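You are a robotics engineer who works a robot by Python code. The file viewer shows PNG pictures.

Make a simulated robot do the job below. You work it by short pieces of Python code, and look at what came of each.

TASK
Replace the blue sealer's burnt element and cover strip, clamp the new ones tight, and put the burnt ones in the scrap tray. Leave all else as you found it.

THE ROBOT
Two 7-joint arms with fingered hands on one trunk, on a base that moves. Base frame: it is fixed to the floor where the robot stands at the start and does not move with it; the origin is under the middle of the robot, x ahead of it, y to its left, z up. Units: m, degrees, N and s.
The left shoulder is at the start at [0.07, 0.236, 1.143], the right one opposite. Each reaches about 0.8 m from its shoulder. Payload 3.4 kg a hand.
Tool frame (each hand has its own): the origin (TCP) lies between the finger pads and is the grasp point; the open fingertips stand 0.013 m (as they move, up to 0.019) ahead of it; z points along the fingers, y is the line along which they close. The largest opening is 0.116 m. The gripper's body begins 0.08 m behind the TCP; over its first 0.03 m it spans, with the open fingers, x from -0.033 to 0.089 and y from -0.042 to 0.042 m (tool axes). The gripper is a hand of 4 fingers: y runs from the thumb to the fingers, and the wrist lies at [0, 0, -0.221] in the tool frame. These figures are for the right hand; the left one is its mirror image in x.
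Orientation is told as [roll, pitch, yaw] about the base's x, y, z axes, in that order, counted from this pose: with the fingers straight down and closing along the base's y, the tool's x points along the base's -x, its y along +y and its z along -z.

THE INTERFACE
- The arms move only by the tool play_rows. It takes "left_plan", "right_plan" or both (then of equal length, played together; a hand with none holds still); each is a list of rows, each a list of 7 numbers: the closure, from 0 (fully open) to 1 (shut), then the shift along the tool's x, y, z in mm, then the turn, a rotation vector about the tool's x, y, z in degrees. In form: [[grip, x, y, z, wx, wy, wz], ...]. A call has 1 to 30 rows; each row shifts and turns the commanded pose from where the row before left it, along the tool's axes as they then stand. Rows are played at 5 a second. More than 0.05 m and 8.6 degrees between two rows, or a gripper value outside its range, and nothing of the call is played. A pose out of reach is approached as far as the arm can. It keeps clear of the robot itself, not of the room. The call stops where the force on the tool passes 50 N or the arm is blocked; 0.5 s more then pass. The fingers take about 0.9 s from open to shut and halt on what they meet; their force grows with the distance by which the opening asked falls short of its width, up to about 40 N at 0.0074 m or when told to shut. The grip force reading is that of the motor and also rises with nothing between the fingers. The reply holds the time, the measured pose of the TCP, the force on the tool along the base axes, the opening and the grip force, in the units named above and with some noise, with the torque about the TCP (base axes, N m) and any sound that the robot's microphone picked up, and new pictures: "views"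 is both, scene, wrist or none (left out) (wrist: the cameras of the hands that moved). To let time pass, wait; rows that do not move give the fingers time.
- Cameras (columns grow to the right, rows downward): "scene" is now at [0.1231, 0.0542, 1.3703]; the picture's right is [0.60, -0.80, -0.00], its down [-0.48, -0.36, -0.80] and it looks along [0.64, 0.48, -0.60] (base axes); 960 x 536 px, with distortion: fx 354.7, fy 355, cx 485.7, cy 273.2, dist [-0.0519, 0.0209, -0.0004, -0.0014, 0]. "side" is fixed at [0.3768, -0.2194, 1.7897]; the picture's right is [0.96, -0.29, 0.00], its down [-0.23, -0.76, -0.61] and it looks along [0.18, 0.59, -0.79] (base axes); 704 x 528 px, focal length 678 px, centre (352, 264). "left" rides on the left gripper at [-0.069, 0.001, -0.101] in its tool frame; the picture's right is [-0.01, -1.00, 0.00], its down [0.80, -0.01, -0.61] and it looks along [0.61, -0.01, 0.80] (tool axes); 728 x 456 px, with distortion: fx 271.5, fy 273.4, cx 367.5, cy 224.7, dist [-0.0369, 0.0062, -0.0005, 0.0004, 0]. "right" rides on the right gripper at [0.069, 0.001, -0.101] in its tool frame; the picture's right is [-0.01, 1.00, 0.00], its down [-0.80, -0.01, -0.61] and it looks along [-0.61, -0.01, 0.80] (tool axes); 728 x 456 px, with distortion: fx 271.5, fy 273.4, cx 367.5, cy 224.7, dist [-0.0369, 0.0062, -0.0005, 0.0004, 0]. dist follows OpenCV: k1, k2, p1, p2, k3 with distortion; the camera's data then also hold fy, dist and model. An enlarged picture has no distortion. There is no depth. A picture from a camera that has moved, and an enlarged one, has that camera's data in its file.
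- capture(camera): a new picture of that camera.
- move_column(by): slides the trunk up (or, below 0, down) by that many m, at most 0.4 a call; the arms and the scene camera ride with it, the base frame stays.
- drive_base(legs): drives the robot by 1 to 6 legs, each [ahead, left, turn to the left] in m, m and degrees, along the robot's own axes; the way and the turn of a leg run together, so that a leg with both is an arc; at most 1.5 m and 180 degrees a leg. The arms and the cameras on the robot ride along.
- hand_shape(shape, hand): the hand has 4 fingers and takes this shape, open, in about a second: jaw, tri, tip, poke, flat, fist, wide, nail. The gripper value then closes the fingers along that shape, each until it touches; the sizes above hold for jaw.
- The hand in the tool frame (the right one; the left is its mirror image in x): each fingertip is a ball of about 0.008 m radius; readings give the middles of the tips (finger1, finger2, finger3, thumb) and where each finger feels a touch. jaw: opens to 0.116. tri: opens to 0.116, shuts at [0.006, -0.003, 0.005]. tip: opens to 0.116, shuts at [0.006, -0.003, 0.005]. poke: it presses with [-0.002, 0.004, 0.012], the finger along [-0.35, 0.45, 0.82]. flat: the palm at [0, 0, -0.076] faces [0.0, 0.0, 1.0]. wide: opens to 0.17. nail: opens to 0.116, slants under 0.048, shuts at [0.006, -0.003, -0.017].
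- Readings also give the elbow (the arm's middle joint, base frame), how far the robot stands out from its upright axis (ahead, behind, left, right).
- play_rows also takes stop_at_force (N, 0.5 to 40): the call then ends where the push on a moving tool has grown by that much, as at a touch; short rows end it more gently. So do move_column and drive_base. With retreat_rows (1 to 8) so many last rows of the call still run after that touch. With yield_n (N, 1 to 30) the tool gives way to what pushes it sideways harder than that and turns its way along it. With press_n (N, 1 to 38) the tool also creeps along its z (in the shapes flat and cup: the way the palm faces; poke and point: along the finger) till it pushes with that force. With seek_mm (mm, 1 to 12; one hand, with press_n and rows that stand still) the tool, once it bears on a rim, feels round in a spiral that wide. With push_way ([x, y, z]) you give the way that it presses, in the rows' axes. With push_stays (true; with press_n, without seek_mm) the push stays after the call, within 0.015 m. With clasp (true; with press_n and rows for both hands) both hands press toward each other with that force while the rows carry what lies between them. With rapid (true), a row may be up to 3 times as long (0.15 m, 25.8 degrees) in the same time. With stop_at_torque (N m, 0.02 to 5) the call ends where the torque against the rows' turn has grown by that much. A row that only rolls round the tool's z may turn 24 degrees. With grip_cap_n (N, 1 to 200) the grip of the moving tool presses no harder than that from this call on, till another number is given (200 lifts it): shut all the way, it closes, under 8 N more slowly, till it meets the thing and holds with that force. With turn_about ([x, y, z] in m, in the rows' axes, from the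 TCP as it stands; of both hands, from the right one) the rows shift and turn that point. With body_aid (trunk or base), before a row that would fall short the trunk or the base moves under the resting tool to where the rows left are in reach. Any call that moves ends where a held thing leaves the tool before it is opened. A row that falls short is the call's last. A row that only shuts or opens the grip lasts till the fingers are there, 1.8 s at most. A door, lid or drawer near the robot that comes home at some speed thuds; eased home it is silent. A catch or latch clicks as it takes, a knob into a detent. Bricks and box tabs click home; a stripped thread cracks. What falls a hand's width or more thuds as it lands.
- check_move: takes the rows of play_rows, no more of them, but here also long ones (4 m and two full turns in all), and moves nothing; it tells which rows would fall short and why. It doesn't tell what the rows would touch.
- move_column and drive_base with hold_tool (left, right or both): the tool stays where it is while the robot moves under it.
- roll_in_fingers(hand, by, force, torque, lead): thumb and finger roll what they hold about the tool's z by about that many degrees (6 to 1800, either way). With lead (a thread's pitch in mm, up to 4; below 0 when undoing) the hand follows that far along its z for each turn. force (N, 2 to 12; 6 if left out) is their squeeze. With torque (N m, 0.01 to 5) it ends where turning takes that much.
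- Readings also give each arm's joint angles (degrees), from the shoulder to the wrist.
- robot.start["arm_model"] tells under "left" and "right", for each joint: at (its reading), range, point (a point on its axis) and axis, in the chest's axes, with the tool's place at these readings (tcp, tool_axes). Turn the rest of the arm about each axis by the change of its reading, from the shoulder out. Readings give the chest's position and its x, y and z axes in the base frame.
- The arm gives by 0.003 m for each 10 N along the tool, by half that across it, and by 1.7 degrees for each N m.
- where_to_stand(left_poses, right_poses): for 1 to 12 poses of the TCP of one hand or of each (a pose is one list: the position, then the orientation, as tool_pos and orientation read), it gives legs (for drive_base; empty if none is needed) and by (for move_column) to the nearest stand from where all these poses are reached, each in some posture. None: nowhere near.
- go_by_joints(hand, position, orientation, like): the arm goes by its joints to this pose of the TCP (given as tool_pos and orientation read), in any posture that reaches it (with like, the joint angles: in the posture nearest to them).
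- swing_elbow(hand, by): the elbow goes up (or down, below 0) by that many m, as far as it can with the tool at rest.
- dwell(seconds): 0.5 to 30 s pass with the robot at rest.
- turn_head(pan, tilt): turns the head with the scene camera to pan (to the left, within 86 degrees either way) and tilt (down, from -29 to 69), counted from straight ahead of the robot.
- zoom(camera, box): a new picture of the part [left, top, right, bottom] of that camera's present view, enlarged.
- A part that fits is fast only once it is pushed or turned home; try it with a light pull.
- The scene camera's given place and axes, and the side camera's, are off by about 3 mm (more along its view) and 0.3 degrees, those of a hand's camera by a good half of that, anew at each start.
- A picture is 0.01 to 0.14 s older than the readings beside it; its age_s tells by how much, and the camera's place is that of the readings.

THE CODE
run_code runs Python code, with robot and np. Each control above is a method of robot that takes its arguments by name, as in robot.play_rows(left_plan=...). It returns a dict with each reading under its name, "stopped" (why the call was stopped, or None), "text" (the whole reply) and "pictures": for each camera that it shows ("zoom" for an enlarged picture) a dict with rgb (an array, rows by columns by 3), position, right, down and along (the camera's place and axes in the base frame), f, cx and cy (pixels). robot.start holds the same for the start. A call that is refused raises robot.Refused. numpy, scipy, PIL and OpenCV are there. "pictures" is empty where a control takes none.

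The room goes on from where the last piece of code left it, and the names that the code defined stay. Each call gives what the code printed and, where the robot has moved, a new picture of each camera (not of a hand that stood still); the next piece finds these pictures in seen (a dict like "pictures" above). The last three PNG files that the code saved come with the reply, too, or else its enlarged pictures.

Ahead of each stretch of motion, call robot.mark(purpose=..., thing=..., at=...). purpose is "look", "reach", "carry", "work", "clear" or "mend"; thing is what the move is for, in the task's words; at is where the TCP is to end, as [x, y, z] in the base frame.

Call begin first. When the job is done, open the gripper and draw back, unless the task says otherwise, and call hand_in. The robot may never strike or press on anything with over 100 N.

Request:
begin()

```text
The code runs in /workdir/runs/start0.
clock: 0.0
left_tool_pos: [0.3383, 0.3614, 1.0305]
left_orientation: [-0.2, 0.1, -0.1]
left_contact_force: [0.8, 0.6, -0.3]
left_ft_torque: [0.04, -0.01, 0.05]
left_finger_gap: 0.1158
left_grasp_force: 0.0
left_shape: jaw
left_fingertips: [[-0.0185, 0.0664, 0.005], [0.0187, 0.0657, 0.0052], [0.0198, -0.0656, 0.0049], [-0.0192, -0.0657, 0.0046]]
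left_joint angles: [11.5, 83.8, 13.6, 126.3, 100.3, -113.7, 128.4]
left_elbow: [0.1008, 0.5076, 1.1289]
right_tool_pos: [0.4108, 0.0184, 1.0307]
right_orientation: [-0.1, 0.0, 0.0]
right_contact_force: [-0.3, 0.1, 0.1]
right_ft_torque: [-0.01, -0.01, 0.03]
right_finger_gap: 0.1157
right_grasp_force: 0.0
right_shape: jaw
right_fingertips: [[0.0193, 0.0658, 0.0048], [-0.0201, 0.0661, 0.0044], [-0.0193, -0.0659, 0.0049], [0.0189, -0.0658, 0.0048]]
right_joint angles: [83.9, 8.8, -64.0, 93.8, 85.0, -115.2, -7.5]
right_elbow: [0.3447, -0.2511, 1.1261]
trunk travel left (down, up): [-0.65, 0.29]
robot x, y, heading: [0.0003, 0.0008, -0.2]
stands out: [0.451, 0.263, 0.578, 0.315]
chest position: [0.0033, 0.0018, 1.1419]
chest axes: [[1.0, 0.0, -0.0023], [0.0, 1.0, -0.0015], [0.0023, 0.0015, 1.0]]
head pan, tilt: [36.8, 36.4]
at 0 s; pictures: scene, right, left, side
```

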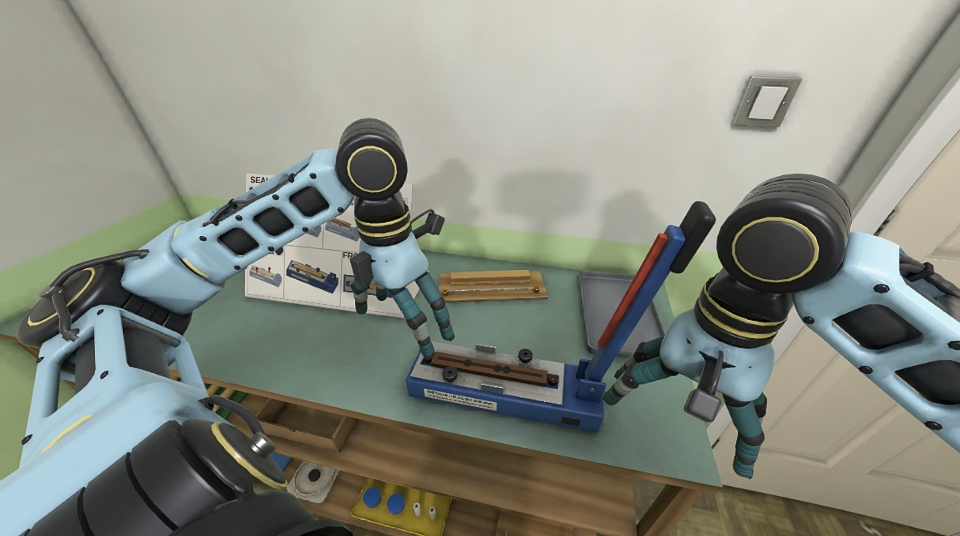

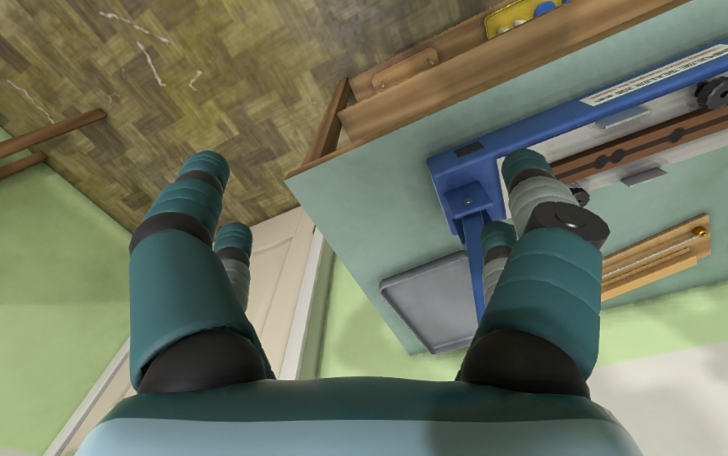

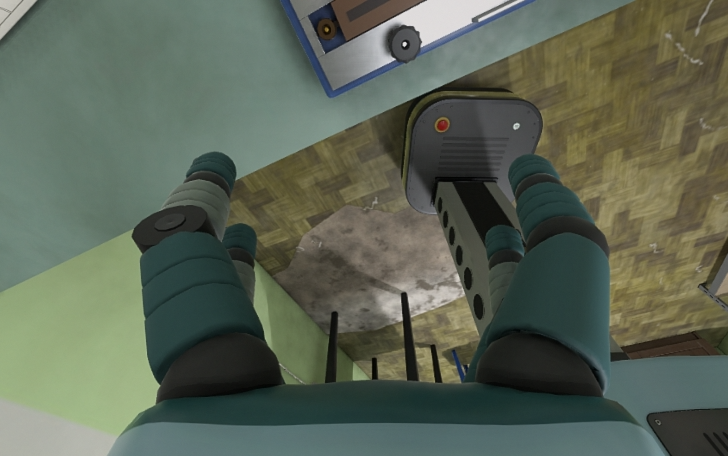

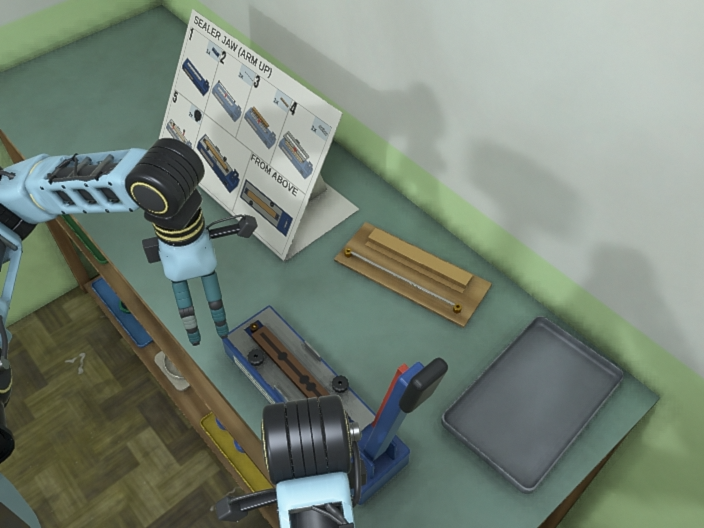

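```python
import json
from PIL import Image
def sv(p,name): Image.fromarray(p['rgb']).save(name)
r=robot.zoom(camera='side',box=[150,0,370,270]); sv(r['pictures']['zoom'],'a.png')
r=robot.zoom(camera='side',box=[210,290,430,460]); sv(r['pictures']['zoom'],'b.png')
r=robot.zoom(camera='scene',box=[400,320,620,440]); sv(r['pictures']['zoom'],'c.png')
print({k:v for k,v in robot.start.items() if k not in('pictures',)})
for k,p in robot.start['pictures'].items(): print(k,{a:b for a,b in p.items() if a!='rgb'})
```

```text
{'stopped': None, 'text': 'clock: 0.0\nleft_tool_pos: [0.3383, 0.3614, 1.0305]\nleft_orientation: [-0.2, 0.1, -0.1]\nleft_contact_force: [0.8, 0.6, -0.3]\nleft_ft_torque: [0.04, -0.01, 0.05]\nleft_finger_gap: 0.1158\nleft_grasp_force: 0.0\nleft_shape: jaw\nleft_fingertips: [[-0.0185, 0.0664, 0.005], [0.0187, 0.0657, 0.0052], [0.0198, -0.0656, 0.0049], [-0.0192, -0.0657, 0.0046]]\nleft_joint angles: [11.5, 83.8, 13.6, 126.3, 100.3, -113.7, 128.4]\nleft_elbow: [0.1008, 0.5076, 1.1289]\nright_tool_pos: [0.4108, 0.0184, 1.0307]\nright_orientation: [-0.1, 0.0, 0.0]\nright_contact_force: [-0.3, 0.1, 0.1]\nright_ft_torque: [-0.01, -0.01, 0.03]\nright_finger_gap: 0.1157\nright_grasp_force: 0.0\nright_shape: jaw\nright_fingertips: [[0.0193, 0.0658, 0.0048], [-0.0201, 0.0661, 0.0044], [-0.0193, -0.0659, 0.0049], [0.0189, -0.0658, 0.0048]]\nright_joint angles: [83.9, 8.8, -64.0, 93.8, 85.0, -115.2, -7.5]\nright_elbow: [0.3447, -0.2511, 1.1261]\ntrunk travel left (down, up): [-0.65, 0.29]\nrobot x, y, heading: [0.0003, 0.0008, -0.2]\nstands out: [0.451, 0.263, 0.578, 0.315]\nchest position: [0.0033, 0.0018, 1.1419]\nchest axes: [[1.0, 0.0, -0.0023], [0.0, 1.0, -0.0015], [0.0023, 0.0015, 1.0]]\nhead pan, tilt: [36.8, 36.4]', 'clock': 0.0, 'left_tool_pos': [0.3383, 0.3614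, 1.0305], 'left_orientation': [-0.2, 0.1, -0.1], 'left_contact_force': [0.8, 0.6, -0.3], 'left_ft_torque': [0.04, -0.01, 0.05], 'left_finger_gap': 0.1158, 'left_grasp_force': 0.0, 'left_shape': 'jaw', 'left_fingertips': [[-0.0185, 0.0664, 0.005], [0.0187, 0.0657, 0.0052], [0.0198, -0.0656, 0.0049], [-0.0192, -0.0657, 0.0046]], 'left_joint angles': [11.5, 83.8, 13.6, 126.3, 100.3, -113.7, 128.4], 'left_elbow': [0.1008, 0.5076, 1.1289], 'right_tool_pos': [0.4108, 0.0184, 1.0307], 'right_orientation': [-0.1, 0.0, 0.0], 'right_contact_force': [-0.3, 0.1, 0.1], 'right_ft_torque': [-0.01, -0.01, 0.03], 'right_finger_gap': 0.1157, 'right_grasp_force': 0.0, 'right_shape': 'jaw', 'right_fingertips': [[0.0193, 0.0658, 0.0048], [-0.0201, 0.0661, 0.0044], [-0.0193, -0.0659, 0.0049], [0.0189, -0.0658, 0.0048]], 'right_joint angles': [83.9, 8.8, -64.0, 93.8, 85.0, -115.2, -7.5], 'right_elbow': [0.3447, -0.2511, 1.1261], 'trunk travel left (down, up)': [-0.65, 0.29], 'robot x, y, heading': [0.0003, 0.0008, -0.2], 'stands out': [0.451, 0.263, 0.578, 0.315], 'chest position': [0.0033, 0.0018, 1.1419], 'chest axes': [[1.0, 0.0, -0.0023], [0.0, 1.0, -0.0015], [0.0023, 0.0015, 1.0]], 'head pan, tilt': [36.8, 36.4], 'arm_model': {'left': {'at': [11.46, 83.84, 13.6, 126.32, 100.33, -113.71, 128.38], 'range': [[-66.0, 170.0], [-23.0, 147.0], [-147.0, 147.0], [2.0, 144.0], [-164.0, 164.0], [-115.0, 115.0], [-172.0, 172.0]], 'point': [[0.0674, 0.1675, 0.0005], [0.0674, 0.2344, 0.0006], [0.0691, 0.316, -0.0079], [0.0992, 0.5071, -0.0156], [0.1847, 0.4752, 0.0284], [0.3326, 0.3577, 0.1116], [0.3327, 0.3578, 0.0566]], 'axis': [[0.0, -1.0, -0.0015], [0.9796, -0.0003, 0.2009], [-0.0216, -0.9944, 0.1037], [0.4246, -0.103, -0.8995], [-0.7165, 0.5691, -0.4034], [-0.6206, -0.7841, -0.0038], [-0.0035, -0.0021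, 1.0]], 'slides': [False, False, False, False, False, False, False], 'tcp': [0.3333, 0.3582, -0.1098], 'tool_axes': [[-1.0, -0.0003, -0.0035], [-0.0003, 1.0, 0.0021], [0.0035, 0.0021, -1.0]]}, 'right': {'at': [83.89, 8.82, -64.03, 93.81, 85.02, -115.24, -7.55], 'range': [[-66.0, 170.0], [-23.0, 147.0], [-147.0, 147.0], [2.0, 144.0], [-164.0, 164.0], [-115.0, 115.0], [-172.0, 172.0]], 'point': [[0.0674, -0.1709, 0.0], [0.0674, -0.2378, -0.0001], [0.148, -0.2504, -0.0086], [0.3414, -0.2543, -0.0162], [0.3812, -0.1699, 0.0233], [0.4054, 0.015, 0.1117], [0.4056, 0.0151, 0.0567]], 'axis': [[0.0, -1.0, -0.0015], [-0.1042, 0.0015, -0.9946], [0.9828, -0.1533, -0.1032], [0.0268, -0.4341, 0.9005], [0.117, 0.8959, 0.4285], [0.9914, -0.1312, 0.0036], [0.0038, 0.0018, -1.0]], 'slides': [False, False, False, False, False, False, False], 'tcp': [0.4062, 0.0154, -0.1097], 'tool_axes': [[-1.0, -0.0001, -0.0038], [-0.0001, 1.0, 0.0018], [0.0038, 0.0018, -1.0]]}}}
scene {'position': array([0.1231, 0.0542, 1.3703]), 'right': array([ 5.987e-01, -8.010e-01, -2.000e-04]), 'down': array([-0.477 , -0.3563, -0.8034]), 'along': array([ 0.6435,  0.4811, -0.5954]), 'f': 354.7, 'cx': 485.7, 'cy': 273.2, 'fy': 355.0, 'dist': array([-0.0519,  0.0209, -0.0004, -0.0014,  0.    ]), 'model': 'radial', 'age_s': 0.045}
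right {'position': array([0.3425, 0.0198, 1.1324]), 'right': array([ 0.009 ,  1.    , -0.0016]), 'down': array([ 0.796 , -0.0062,  0.6053]), 'along': array([ 0.6052, -0.0067, -0.796 ]), 'f': 271.5, 'cx': 367.5, 'cy': 224.7, 'fy': 273.4, 'dist': array([-0.0369,  0.0062, -0.0005,  0.0004,  0.    ]), 'model': 'radial', 'age_s': 0.029}
left {'position': array([0.4065, 0.3598, 1.1323]), 'right': array([ 0.0094, -1.    ,  0.0014]), 'down': array([-0.7944, -0.0067,  0.6074]), 'along': array([-0.6073, -0.0068, -0.7944]), 'f': 271.5, 'cx': 367.5, 'cy': 224.7, 'fy': 273.4, 'dist': array([-0.0369,  0.0062, -0.0005,  0.0004,  0.    ]), 'model': 'radial', 'age_s': 0.038}
side {'position': array([ 0.3768, -0.2194,  1.7897]), 'right': array([ 0.9571, -0.2896,  0.    ]), 'down': array([-0.229 , -0.7569, -0.6121]), 'along': array([ 0.1773,  0.5859, -0.7908]), 'f': 678.4, 'cx': 352.0, 'cy': 264.0, 'age_s': 0.072}
at 0 s; pictures: a.png, b.png, c.png
```

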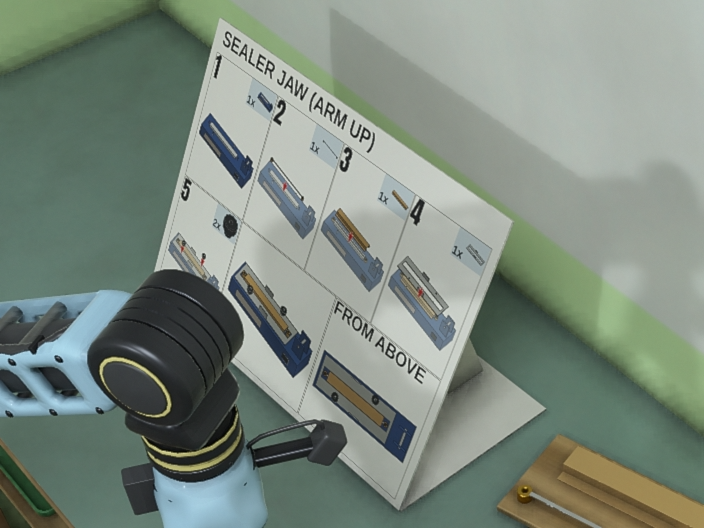

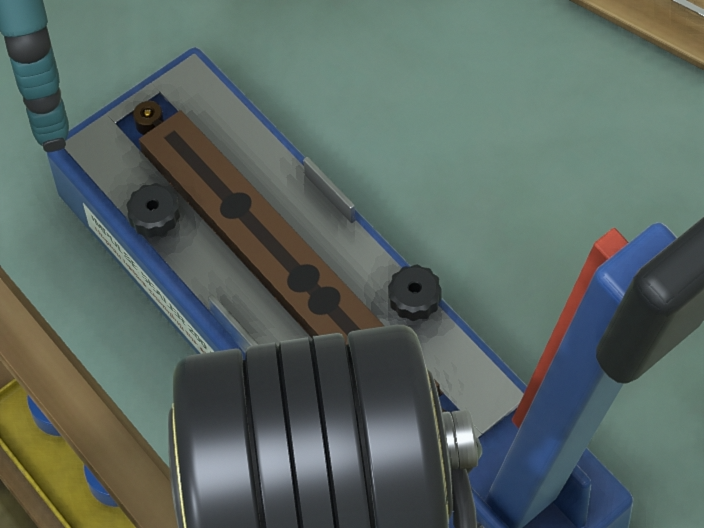

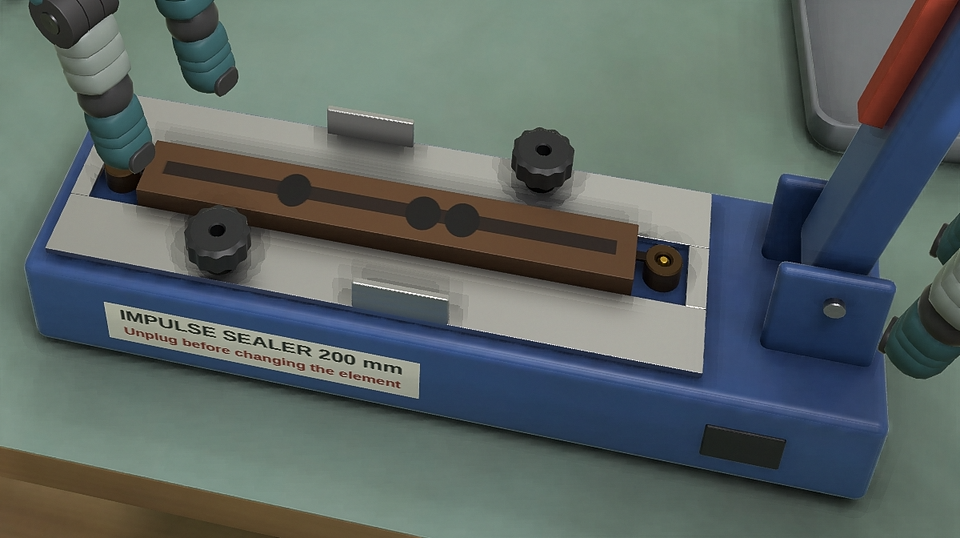

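```python
r=robot.zoom(camera='side',box=[165,20,285,130]); sv(r['pictures']['zoom'],'a.png')
r=robot.zoom(camera='side',box=[230,80,345,190]); sv(r['pictures']['zoom'],'b.png')
r=robot.zoom(camera='side',box=[190,130,310,240]); sv(r['pictures']['zoom'],'c.png')
```

```text
at 0 s; pictures: a.png, b.png, c.png
```

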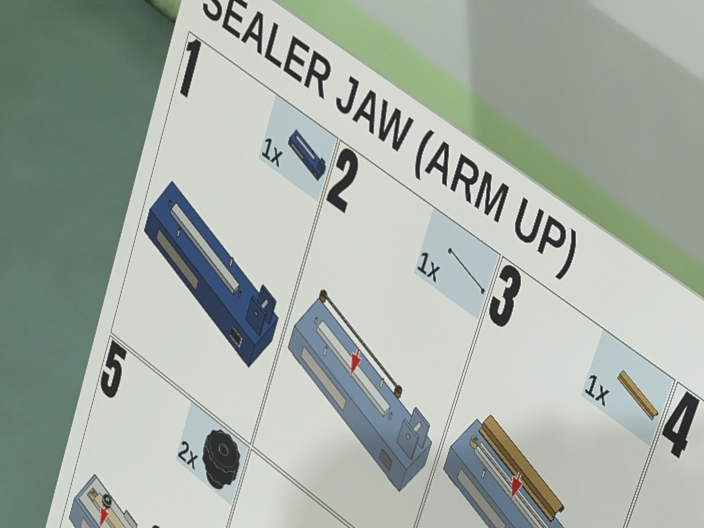

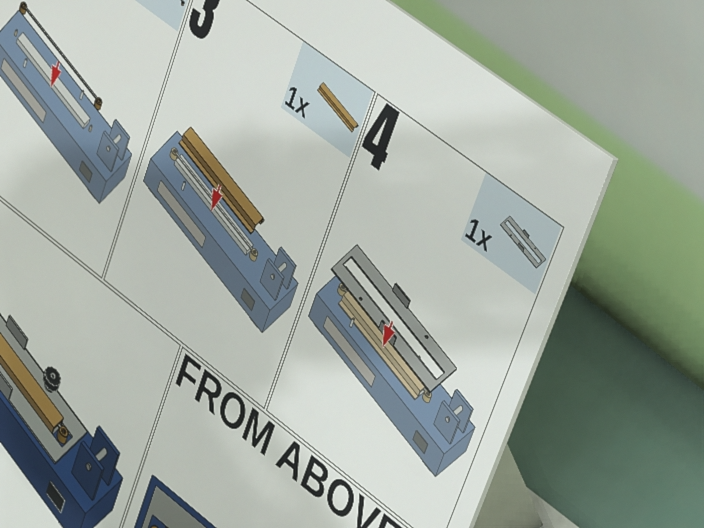

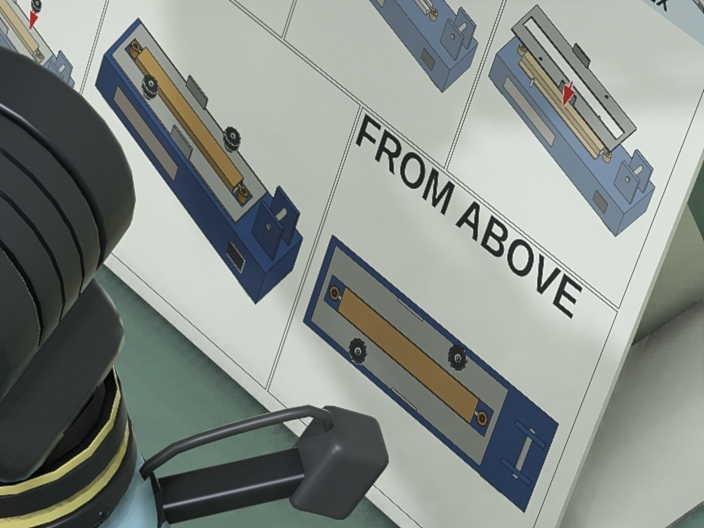

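```python
r=robot.zoom(camera='side',box=[325,205,505,340]); sv(r['pictures']['zoom'],'a.png')
r=robot.zoom(camera='scene',box=[425,250,565,320]); sv(r['pictures']['zoom'],'b.png')
r=robot.zoom(camera='scene',box=[235,210,425,325]); sv(r['pictures']['zoom'],'c.png')
```

```text
at 0 s; pictures: a.png, b.png, c.png
```

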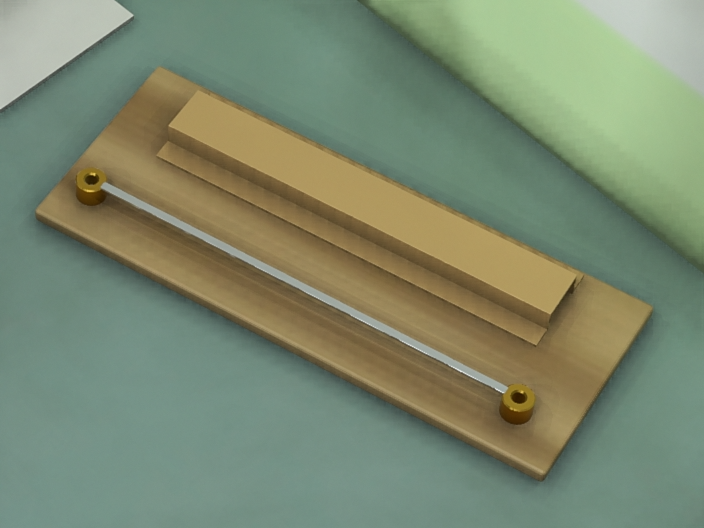

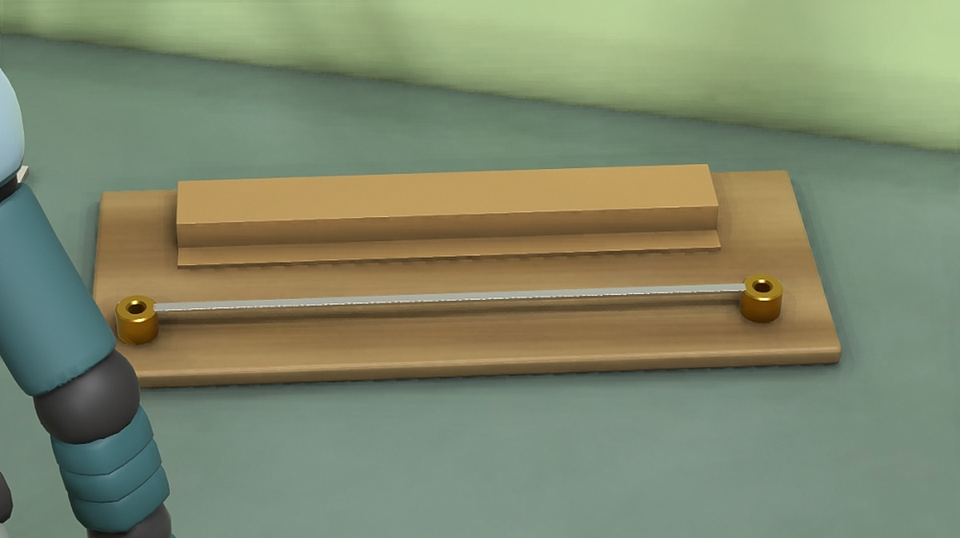

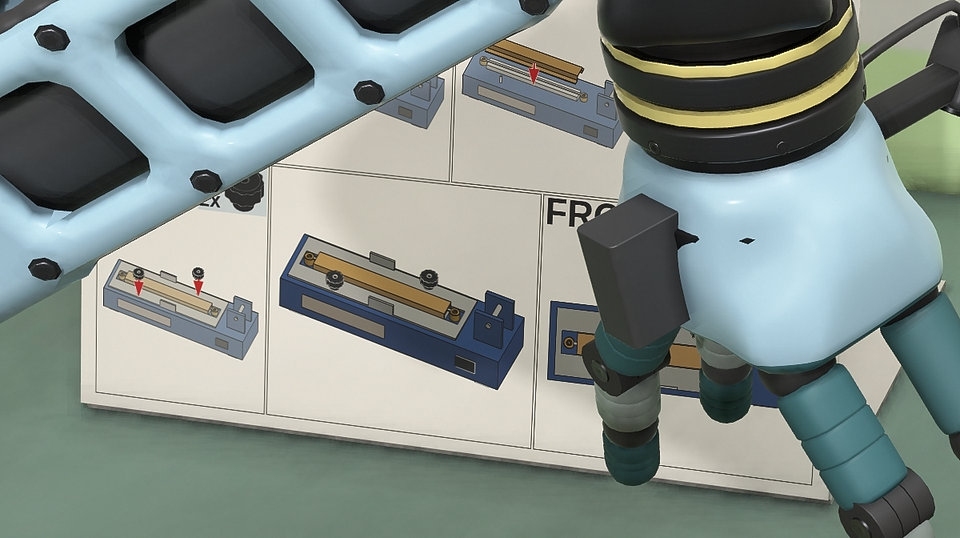

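```python
import cv2
from PIL import ImageDraw
from scipy.spatial.transform import Rotation as Rot
Z={}
def zm(name,cam,box,save=True):
    r=robot.zoom(camera=cam,box=[int(round(b)) for b in box]); p=r['pictures']['zoom']; Z[name]=p
    if save: sv(p,name+'.png')
    return p
def ray(p,u,v):
    fy=p.get('fy',p['f'])
    if 'dist' in p and p['dist'] is not None and np.any(p['dist']):
        K=np.array([[p['f'],0,p['cx']],[0,fy,p['cy']],[0,0,1.]])
        x,y=cv2.undistortPoints(np.array([[[u,v]]],float),K,np.array(p['dist'],float))[0,0]
    else: x=(u-p['cx'])/p['f']; y=(v-p['cy'])/fy
    d=np.array(p['along'])+x*np.array(p['right'])+y*np.array(p['down'])
    return np.array(p['position']),d/np.linalg.norm(d)
def onz(p,u,v,z):
    o,d=ray(p,u,v); return o+d*(z-o[2])/d[2]
def tri(*obs):
    A=np.zeros((3,3));b=np.zeros(3);R=[]
    for p,u,v in obs:
        o,d=ray(p,u,v);M=np.eye(3)-np.outer(d,d);A+=M;b+=M@o;R.append((o,M))
    x=np.linalg.solve(A,b)
    return x,[round(1000*np.linalg.norm(M@(x-o)),1) for o,M in R]
def proj(p,X):
    q=np.array(X)-p['position']; x=q@p['right']/(q@p['along']); y=q@p['down']/(q@p['along'])
    if 'dist' in p and p['dist'] is not None and np.any(p['dist']):
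        k1,k2,p1,p2,k3=p['dist'];r2=x*x+y*y;c=1+k1*r2+k2*r2*r2+k3*r2**3
        x,y=x*c+2*p1*x*y+p2*(r2+2*x*x),y*c+p1*(r2+2*y*y)+2*p2*x*y
    return np.array([p['cx']+p['f']*x,p['cy']+p.get('fy',p['f'])*y])
np.set_printoptions(precision=4,suppress=True)
zm('s1','scene',[405,335,505,400]); zm('s2','scene',[485,335,585,410]); zm('d1','side',[220,300,360,405])
print({a:b for a,b in Z['s1'].items() if a!='rgb'},Z['s1']['rgb'].shape,Z['s2']['rgb'].shape)
```

```text
{'position': array([0.1231, 0.0542, 1.3703]), 'right': array([ 0.5987, -0.801 , -0.0002]), 'down': array([-0.477 , -0.3563, -0.8034]), 'along': array([ 0.6435,  0.4811, -0.5954]), 'f': 2891.8, 'cx': 731.5, 'cy': -504.7, 'age_s': 0.045} (538, 960, 3) (538, 960, 3)
at 0 s; pictures: s1.png, s2.png, d1.png
```

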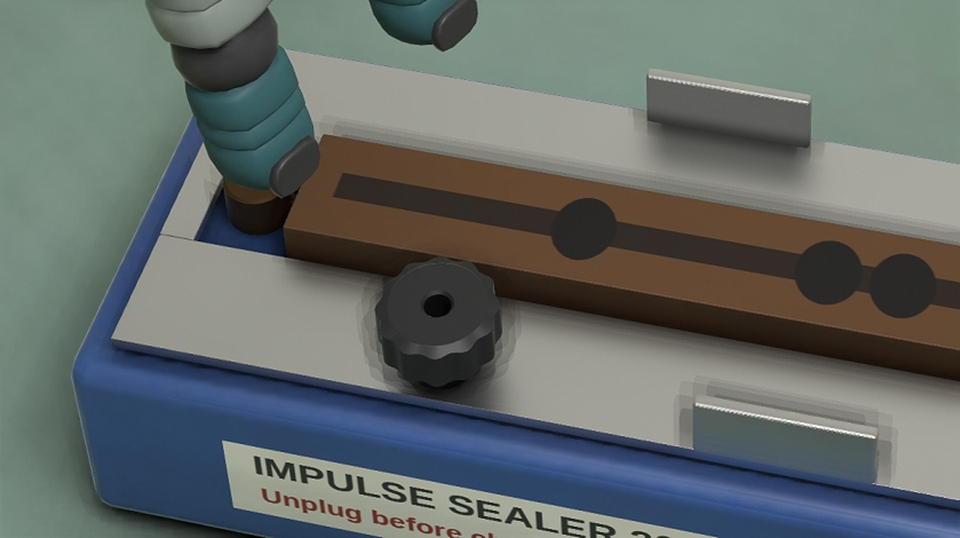

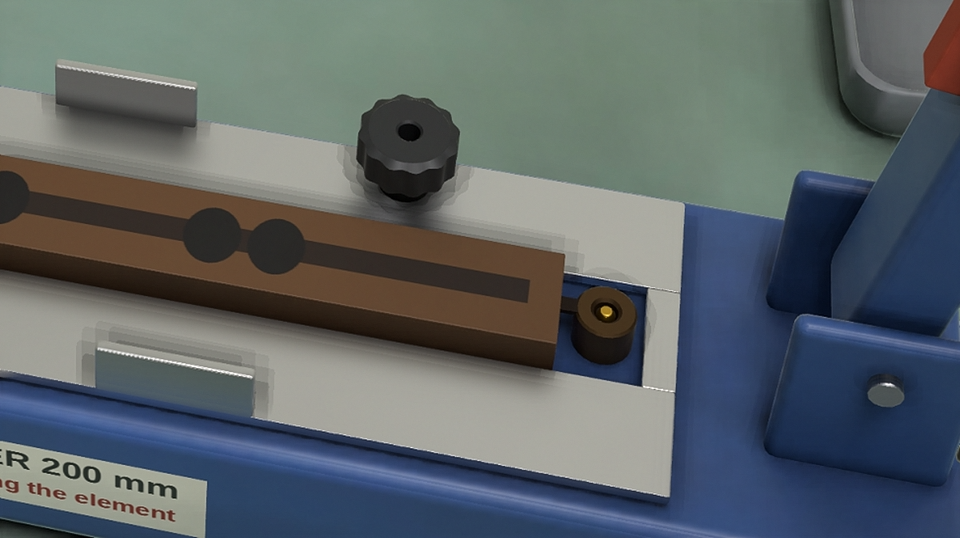

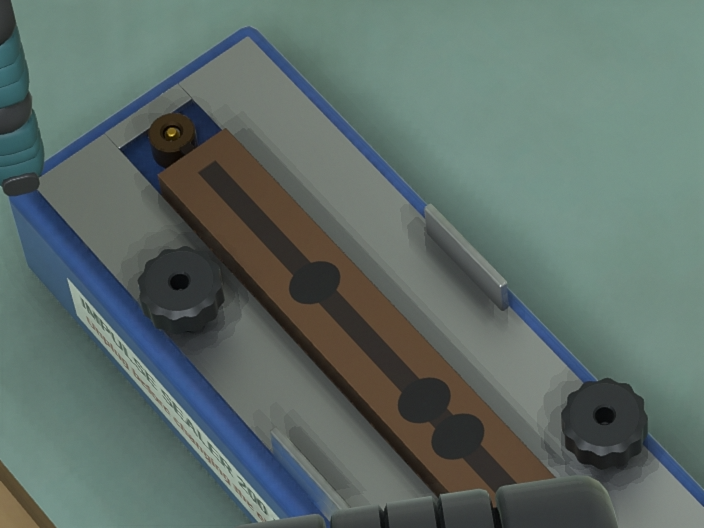

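```python
zm('l1','left',[290,0,470,110]); zm('r1','right',[548,50,728,230]); zm('d2','side',[325,205,505,340],False); zm('s3','scene',[425,250,565,320],False)
s1,s2,d1=Z['s1'],Z['s2'],Z['d1']
print('nutA',tri((s1,437.5,304.5),(d1,179,281.5)))
print('nutB',tri((s2,409,131.5),(d1,604.5,415.5)))
print('spot1',tri((s1,584,228.5),(d1,314.5,282)))
print('spot2',tri((s1,828,272),(d1,424.5,399.5)))
print('spot3',tri((s1,903,285.5),(d1,457.5,436)))
print('cover corner near-left',tri((s1,284.5,228),(d1,159,174)))
print('cover corner far-left',tri((s1,324,135),(d1,226,128)))
print('tab far L',tri((s1,649,71),(d1,428,205)))
print('tab far R',tri((s1,810,97),(d1,505,286)))
print('frame near-left',tri((s1,111,340),(d1,38,180)))
print('new eye L',tri((Z['s3'],135.5,307),(Z['d2'],91.5,179)))
print('new eye R',tri((Z['s3'],762,286.5),(Z['d2'],518.5,396.5)))
for n,a,b in [('nc FL',(178,182),(198,91)),('nc NL',(177,224),(168,126)),('nc FR',(708,164),(578,273)),('nc NR',(717,205),(550,314)),('flange NL',(178,267),(157,156)),('flange NR',(720,247),(540,345)),('board NR',(840,351),(543,474)),('board FR',(788,171),(654,308)),('board FL',(103,192),(160,68))]:
    print(n,tri((Z['s3'],*a),(Z['d2'],*b)))
```

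```text
nutA (array([0.3875, 0.3251, 0.8863]), [np.float64(2.0), np.float64(2.0)])
nutB (array([0.499 , 0.2459, 0.8833]), [np.float64(2.2), np.float64(2.2)])
spot1 (array([0.4275, 0.3197, 0.8748]), [np.float64(1.9), np.float64(1.9)])
spot2 (array([0.45  , 0.2716, 0.8735]), [np.float64(2.1), np.float64(2.1)])
spot3 (array([0.4565, 0.2569, 0.8737]), [np.float64(2.1), np.float64(2.1)])
cover corner near-left (array([0.3895, 0.3716, 0.8746]), [np.float64(1.6), np.float64(1.6)])
cover corner far-left (array([0.4133, 0.3822, 0.8748]), [np.float64(1.8), np.float64(1.8)])
tab far L (array([0.4671, 0.3329, 0.8803]), [np.float64(1.9), np.float64(1.9)])
tab far R (array([0.4827, 0.2993, 0.8796]), [np.float64(2.5), np.float64(2.5)])
frame near-left (array([0.3524, 0.3878, 0.863 ]), [np.float64(1.5), np.float64(1.5)])
new eye L (array([0.5957, 0.5294, 0.8246]), [np.float64(2.0), np.float64(2.0)])
new eye R (array([0.7415, 0.3593, 0.8217]), [np.float64(2.0), np.float64(2.0)])
nc FL (array([0.6599, 0.5656, 0.8257]), [np.float64(2.0), np.float64(2.0)])
nc NL (array([0.6393, 0.5481, 0.8265]), [np.float64(1.9), np.float64(1.9)])
nc FR (array([0.7925, 0.4132, 0.8233]), [np.float64(1.7), np.float64(1.7)])
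nc NR (array([0.7714, 0.396 , 0.8236]), [np.float64(2.3), np.float64(2.3)])
flange NL (array([0.6322, 0.5424, 0.8134]), [np.float64(2.0), np.float64(2.0)])
flange NR (array([0.7662, 0.3903, 0.8095]), [np.float64(2.4), np.float64(2.4)])
board NR (array([0.7412, 0.3259, 0.8086]), [np.float64(2.0), np.float64(2.0)])
board FR (array([0.8241, 0.3943, 0.8093]), [np.float64(2.2), np.float64(2.2)])
board FL (array([0.6504, 0.5962, 0.8127]), [np.float64(2.4), np.float64(2.4)])
at 0 s; pictures: l1.png, r1.png
```

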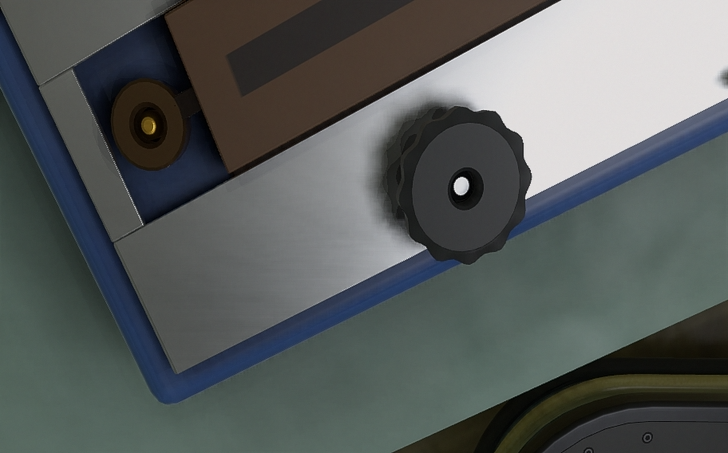

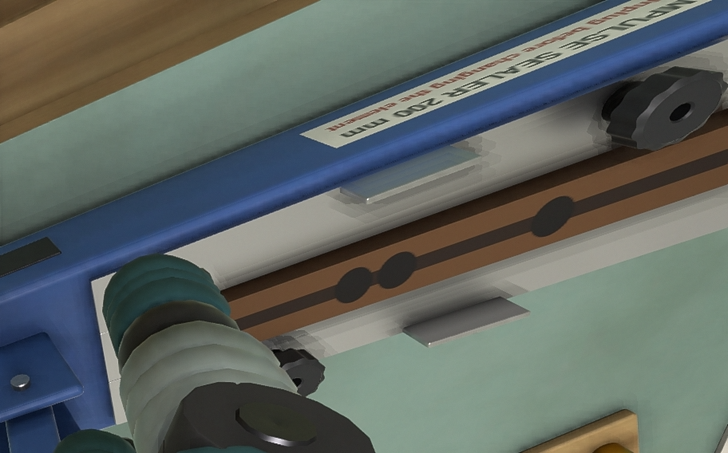

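```python
from scipy.optimize import least_squares
OBS={
'nutA':[('s1',437.5,304.5),('d1',179,281.5),('l1',465.5,188.5),('r1',681,111)],
'nutB':[('s2',409,131.5),('d1',604.5,415.5)],
'sp1':[('s1',584,228.5),('d1',314.5,282),('r1',552.5,216.5)],
'sp2':[('s1',828,272),('d1',424.5,399.5),('r1',397.5,270)],
'sp3':[('s1',903,285.5),('d1',457.5,436),('r1',353,285)],
'cNL':[('s1',284.5,228),('d1',159,174),('l1',230,174)],
'cFL':[('s1',324,135),('d1',226,128),('l1',163,16)],
'dNL':[('s1',332,197),('d1',198,172),('l1',241,98)],
'dFL':[('s1',345,173),('d1',215,161),('l1',225,55)],
'eyeL':[('d1',172.5,132),('l1',149.5,124.5)],
'tFL':[('s1',649,71),('d1',428,205),('r1',528,311)],
'tFR':[('s1',810,97),('d1',505,286),('r1',430,345)],
'tNL':[('s1',695,399),('d1',274,431),('r1',482,156)],
'tNR':[('s1',877,431),('r1',367,201)],
'fNL':[('s1',111,340),('d1',38,180),('l1',177,373)],
'fNR':[('s2',670,496),('r1',92,281)],
'pin':[('s2',886,391),('r1',20,381)],
'neL':[('s3',135.5,307),('d2',91.5,179)],
'neR':[('s3',762,286.5),('d2',518.5,396.5)],
'ncFL':[('s3',178,182),('d2',198,91)],'ncNL':[('s3',177,224),('d2',168,126)],'ncFR':[('s3',708,164),('d2',578,273)],'ncNR':[('s3',717,205),('d2',550,314)],
'nfNL':[('s3',178,267),('d2',157,156)],'nfNR':[('s3',720,247),('d2',540,345)],
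}
CAM={'s1':'scene','s2':'scene','s3':'scene','d1':'side','d2':'side','l1':'left','r1':'right'}
LEVEL=[['nutA','nutB'],['sp1','sp2','sp3','cNL','cFL','dNL','dFL'],['tFL','tFR','tNL','tNR'],['fNL','fNR'],['neL','neR'],['ncFL','ncNL','ncFR','ncNR'],['nfNL','nfNR']]
def adj(p,c):
    R=Rot.from_rotvec(np.radians(c[3:])).as_matrix(); q=dict(p)
    q['position']=p['position']+c[:3]/1000
    for k in('right','down','along'): q[k]=R@p[k]
    return q
def bundle(OBS,LEVEL,sig):
    cams=list(sig); names=list(OBS)
    X0=np.array([tri(*[(Z[n],u,v) for n,u,v in OBS[k]])[0] for k in names])
    def res(x):
        C={c:x[6*i:6*i+6] for i,c in enumerate(cams)}; X=x[6*len(cams):].reshape(-1,3)/1000; r=[]
        P={n:adj(Z[n],C[CAM[n]]) for n in CAM if CAM[n] in C}
        for k,xx in zip(names,X):
            for n,u,v in OBS[k]: r+=list((proj(P[n],xx)-[u,v])/1.2)
        for c in cams: r+=list(C[c][:3]/sig[c][0])+list(C[c][3:]/sig[c][1])
        for g in LEVEL:
            z=np.array([X[names.index(k),2] for k in g]); r+=list((z-z.mean())/0.0002)
        return np.array(r)
    s=least_squares(res,np.r_[np.zeros(6*len(cams)),X0.ravel()*1000],loss='soft_l1')
    C={c:s.x[6*i:6*i+6] for i,c in enumerate(cams)}; X=dict(zip(names,s.x[6*len(cams):].reshape(-1,3)/1000))
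    return C,X,s
C,X,s=bundle(OBS,LEVEL,{'scene':(2.5,.25),'side':(2.5,.25),'left':(1.3,.18),'right':(1.3,.18)})
print(C,s.cost)
for k in X: print(k,X[k],[np.round(proj(adj(Z[n],C[CAM[n]]),X[k])-[u,v],1).tolist() for n,u,v in OBS[k]])
```

```text
{'scene': array([-0.5299,  0.8278,  0.302 , -0.0003, -0.108 , -0.008 ]), 'side': array([ 0.6772,  2.4438, -0.7019,  0.164 , -0.1852,  0.023 ]), 'left': array([ 0.1973,  0.4749, -0.4023,  0.0448, -0.0107, -0.1285]), 'right': array([-0.2354, -2.2947,  0.524 ,  0.0001, -0.0421,  0.1275])} 22.475221760483123
nutA [0.391  0.3306 0.8826] [[0.3, 0.1], [0.9, -0.1], [-0.3, 0.1], [-0.0, -0.8]]
nutB [0.5021 0.2497 0.8825] [[0.5, -0.2], [-0.5, -0.2]]
sp1 [0.4311 0.3249 0.8716] [[-0.2, -0.2], [0.9, 0.3], [0.0, -0.9]]
sp2 [0.4533 0.2759 0.8716] [[-0.0, -0.3], [-0.0, 0.0], [-0.3, -0.6]]
sp3 [0.4599 0.2611 0.8716] [[-0.0, -0.1], [0.6, 0.2], [0.4, -0.6]]
cNL [0.3925 0.3768 0.8716] [[-0.1, -0.5], [-0.9, 1.4], [-0.1, -0.3]]
cFL [0.4169 0.3882 0.8715] [[-0.5, -1.1], [0.1, -0.4], [1.0, 0.2]]
dNL [0.4047 0.3743 0.8716] [[0.0, 0.3], [-0.1, 0.5], [-0.4, -0.2]]
dFL [0.4112 0.3769 0.8716] [[-1.4, 0.2], [1.3, -0.3], [0.6, -0.1]]
eyeL [0.4003 0.3925 0.8699] [[0.4, -0.1], [-0.0, 0.2]]
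tFL [0.4707 0.3379 0.8776] [[-0.0, 0.5], [0.4, 0.6], [2.4, 2.1]]
tFR [0.4862 0.3041 0.8777] [[0.2, 0.8], [-0.4, -2.4], [-0.5, 0.4]]
tNL [0.4073 0.2763 0.8776] [[0.2, 0.7], [-1.1, -2.5], [-0.5, 0.9]]
tNR [0.4231 0.2428 0.8776] [[-0.1, 0.1], [-0.0, 0.1]]
fNL [0.354  0.3913 0.8624] [[0.9, -0.8], [-5.0, 3.3], [-0.9, 0.1]]
fNR [0.4617 0.154  0.8625] [[-0.4, -0.1], [-0.8, 0.0]]
pin [0.4951 0.1216 0.8913] [[-0.0, 0.1], [0.1, 0.2]]
neL [0.6005 0.5363 0.8216] [[0.0, 0.4], [0.2, -0.4]]
neR [0.7453 0.3634 0.8216] [[-0.0, -0.5], [-0.2, 0.4]]
ncFL [0.6647 0.5723 0.8235] [[0.1, 0.2], [-0.0, -0.3]]
ncNL [0.6444 0.5552 0.8235] [[-0.3, 0.4], [0.6, -0.0]]
ncFR [0.7964 0.4173 0.8235] [[-0.3, -1.0], [-0.0, 1.2]]
ncNR [0.7754 0.4004 0.8235] [[0.4, 0.0], [-0.3, -0.4]]
nfNL [0.6375 0.5497 0.81  ] [[-0.3, 0.6], [0.7, -0.2]]
nfNR [0.7697 0.3943 0.8099] [[0.7, -0.2], [-0.8, -0.4]]
at 0 s; pictures: none, as the robot has not moved
```

```python
P={n:adj(Z[n],C[CAM[n]]) for n in CAM}
U=X['fNR']-X['fNL'];U[2]=0;U/=np.linalg.norm(U);V=np.array([-U[1],U[0],0]);UP=np.array([0,0,1.])
O=(X['nutA']+X['nutB'])/2;O[2]=0
print('angle',np.degrees(np.arctan2(U[1],U[0])),O)
def loc(x): d=np.array(x)-O; return np.round(1000*np.array([d@U,d@V,d[2]]),1)
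def W(u,v,z): return O+(u*U+v*V+z*UP)/1000
for k in X: print(k,loc(X[k]))
print('eyeR',loc(onz(P['s2'],606,311,0.8699)))
print('cNR',loc(onz(P['s2'],557,344,0.8716)),'cFR',loc(onz(P['s2'],565,254,0.8716)))
print('fFR',loc(onz(P['s2'],685,203,0.8624)),'win',loc(onz(P['s2'],643,386,0.8624)),loc(onz(P['s2'],647,288,0.8624)),loc(onz(P['l1'],144,225,0.8624)),loc(onz(P['l1'],74,68,0.8624)))
print('nut dia',[loc(onz(P['l1'],*q,0.881)) for q in[(399,185),(532,173),(469,264),(462,106)]])
print('eye dia',[loc(onz(P['l1'],*q,0.8699)) for q in[(111,124),(188,124),(149,79),(149,170)]])
print('tab bottom', [loc(onz(P['s1'],*q,0.8624)) for q in[(693,447),(875,483),(648,121),(808,146)]])
print('len',np.linalg.norm(X['neL']-X['neR']),np.linalg.norm(X['ncNL']-X['ncNR']),np.linalg.norm(X['ncNL']-X['ncFL']))
zm('s4','scene',[560,190,730,440]); zm('d3','side',[340,330,460,510]); zm('d4','side',[420,300,670,510])
for n,c in(('s4','scene'),('d3','side'),('d4','side')): CAM[n]=c;P[n]=adj(Z[n],C[c])
```

```text
angle -65.5919421925842 [0.4466 0.2901 0.    ]
nutA [-59.8 -33.8 882.6]
nutB [ 59.8  33.8 882.5]
sp1 [-38.    0.3 871.6]
sp2 [ 15.7   0.3 871.6]
sp3 [ 31.9   0.2 871.6]
cNL [-101.3  -13.4  871.6]
cFL [-101.6   13.5  871.5]
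dNL [-93.9  -3.3 871.6]
dFL [-93.6   3.7 871.6]
eyeL [-112.4    0.2  869.9]
tFL [-33.5  41.8 877.6]
tFR [  3.6  41.9 877.7]
tNL [ -3.7 -41.5 877.6]
tNR [ 33.4 -40.9 877.6]
fNL [-130.4  -42.5  862.4]
fNR [130.3 -42.5 862.5]
pin [173.5 -25.4 891.3]
neL [-160.6  241.9  821.6]
neR [ 56.7 302.3 821.6]
ncFL [-166.8  315.3  823.5]
ncNL [-159.6  289.7  823.5]
ncFR [ 28.7 371.2 823.5]
ncNR [ 35.5 345.  823.5]
nfNL [-157.5  281.2  810. ]
nfNR [ 38.7 337.4 809.9]
eyeR [112.4  -0.4 869.9]
cNR [101.6 -13.6 871.6] cFR [101.4  13.  871.6]
fFR [130.5  43.1 862.4] win [122.8 -14.1 862.4] [122.3  14.5 862.4] [-122.9  -14.2  862.4] [-122.5   14.5  862.4]
nut dia [array([-71.3, -28.2, 881. ]), array([-47. , -36.9, 881. ]), array([-63.1, -46.4, 881. ]), array([-56. , -21.5, 881. ])]
eye dia [array([-119.3,    3.5,  869.9]), array([-105.4,   -2.7,  869.9]), array([-108.9,    6.6,  869.9]), array([-116.1,   -6.2,  869.9])]
tab bottom [array([ -4.1, -41.9, 862.4]), array([ 33.7, -42.2, 862.4]), array([-33.7,  40.5, 862.4]), array([  3.5,  41.2, 862.4])]
len 0.22553717036543422 0.20283182625088328 0.026547713070920766
at 0 s; pictures: s4.png, d3.png, d4.png
```

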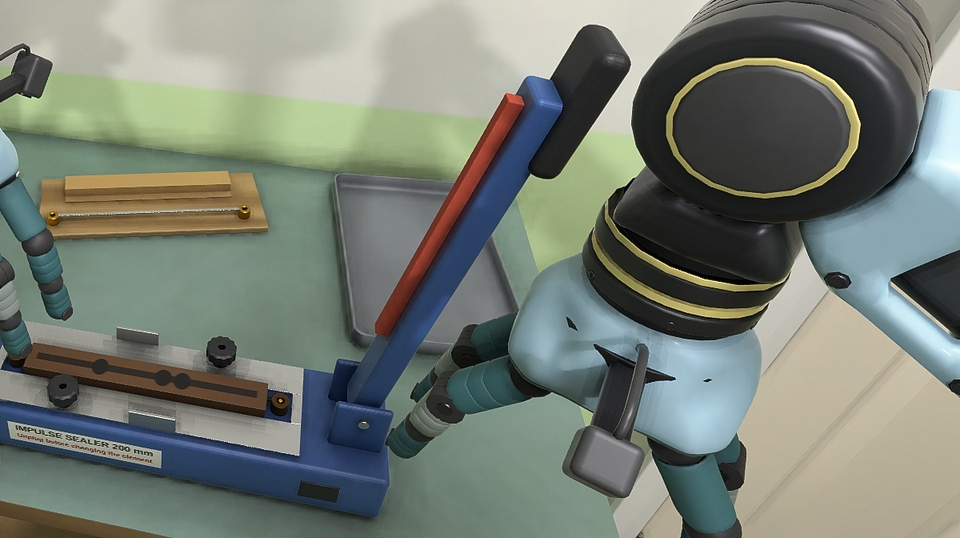

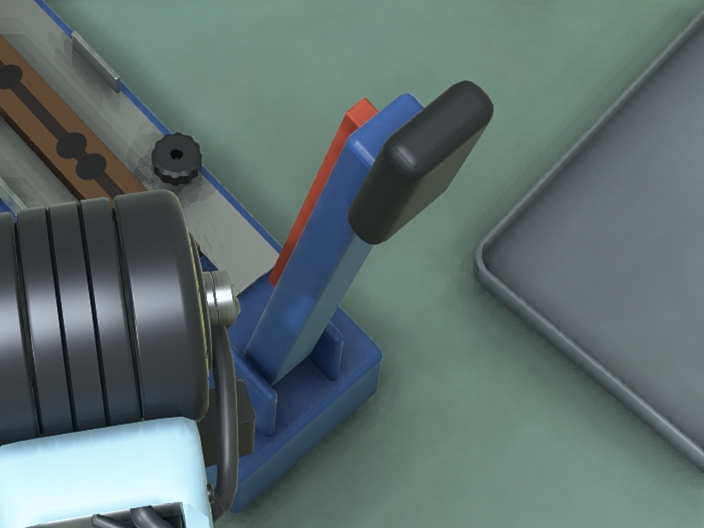

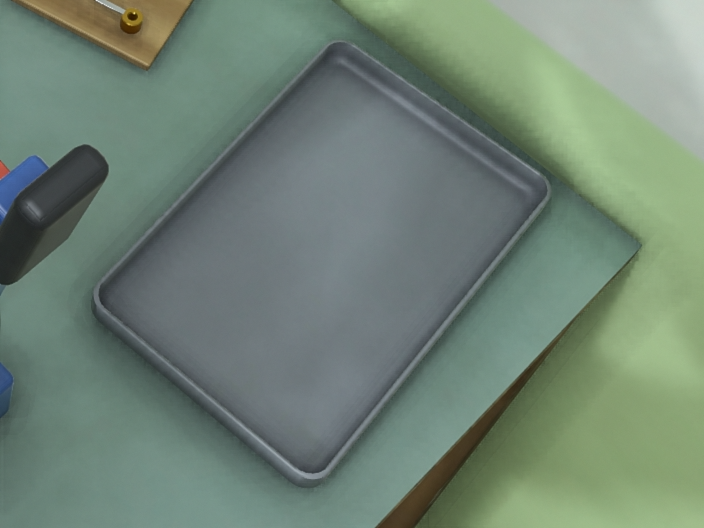

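```python
ST=robot.start['pictures']; S0={k:adj(ST[k],C[k]) for k in ST}
print('bench corner',tri((S0['scene'],722,486),(S0['right'],285,178)),loc(tri((S0['scene'],722,486),(S0['right'],285,178))[0]))
zb=0.803
print('edge',[loc(onz(S0['scene'],*q,zb)) for q in[(722,486),(400,421),(200,376)]], [loc(onz(S0['left'],*q,zb)) for q in[(0,291),(630,3)]])
print('tray',[loc(onz(P['d4'],*q,zb+.018)) for q in[(338,38),(555,188),(312,482),(90,297)]])
print('tray s',[loc(onz(P['s4'],*q,zb+.018)) for q in[(332,172),(355,345)]])
print('arm red top',loc(tri((P['s4'],506,93),(P['d3'],345,113))[0]),'handle',loc(tri((P['s4'],620,58),(P['d3'],402,155))[0]),'red bottom',loc(tri((P['s4'],376,331),(P['d3'],272,283))[0]))
print('card',[loc(onz(S0['side'],*q,zb)) for q in[(285,261),(358,209)]],loc(onz(S0['scene'],245,297,zb)),loc(tri((S0['side'],341,113),(S0['scene'],412,184))[0]))
zm('l2','left',[380,60,580,240]); zm('r2','right',[280,0,600,200]); zm('s5','scene',[200,380,720,536])
CAM.update(l2='left',r2='right',s5='scene')
for n in('l2','r2','s5'):P[n]=adj(Z[n],C[CAM[n]])
```

```text
bench corner (array([ 0.5029, -0.0897,  0.8251]), [np.float64(1.1), np.float64(1.1)]) [ 369.1 -105.6  825.1]
edge [array([382.2, -93.7, 803. ]), array([-136.4,  -94.5,  803. ]), array([-559.3,  -95.1,  803. ])] [array([-920.9,  -89.8,  803. ]), array([158.6, -95.6, 803. ])]
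tray [array([161. , 395.2, 821. ]), array([325.8, 409.4, 821. ]), array([345.6, 145.1, 821. ]), array([182.6, 131.6, 821. ])]
tray s [array([157.4, 400. , 821. ]), array([181.4, 117.1, 821. ])]
arm red top [ 202.1   -5.3 1166.8] handle [ 241.2  -18.8 1201.5] red bottom [169.9  -3.6 967.8]
card [array([-230.5,  147.3,  803. ]), array([-239.2,  335.4,  803. ])] [-651.1  130.3  803. ] [-233.3  290.  1069.9]
at 0 s; pictures: l2.png, r2.png, s5.png
```

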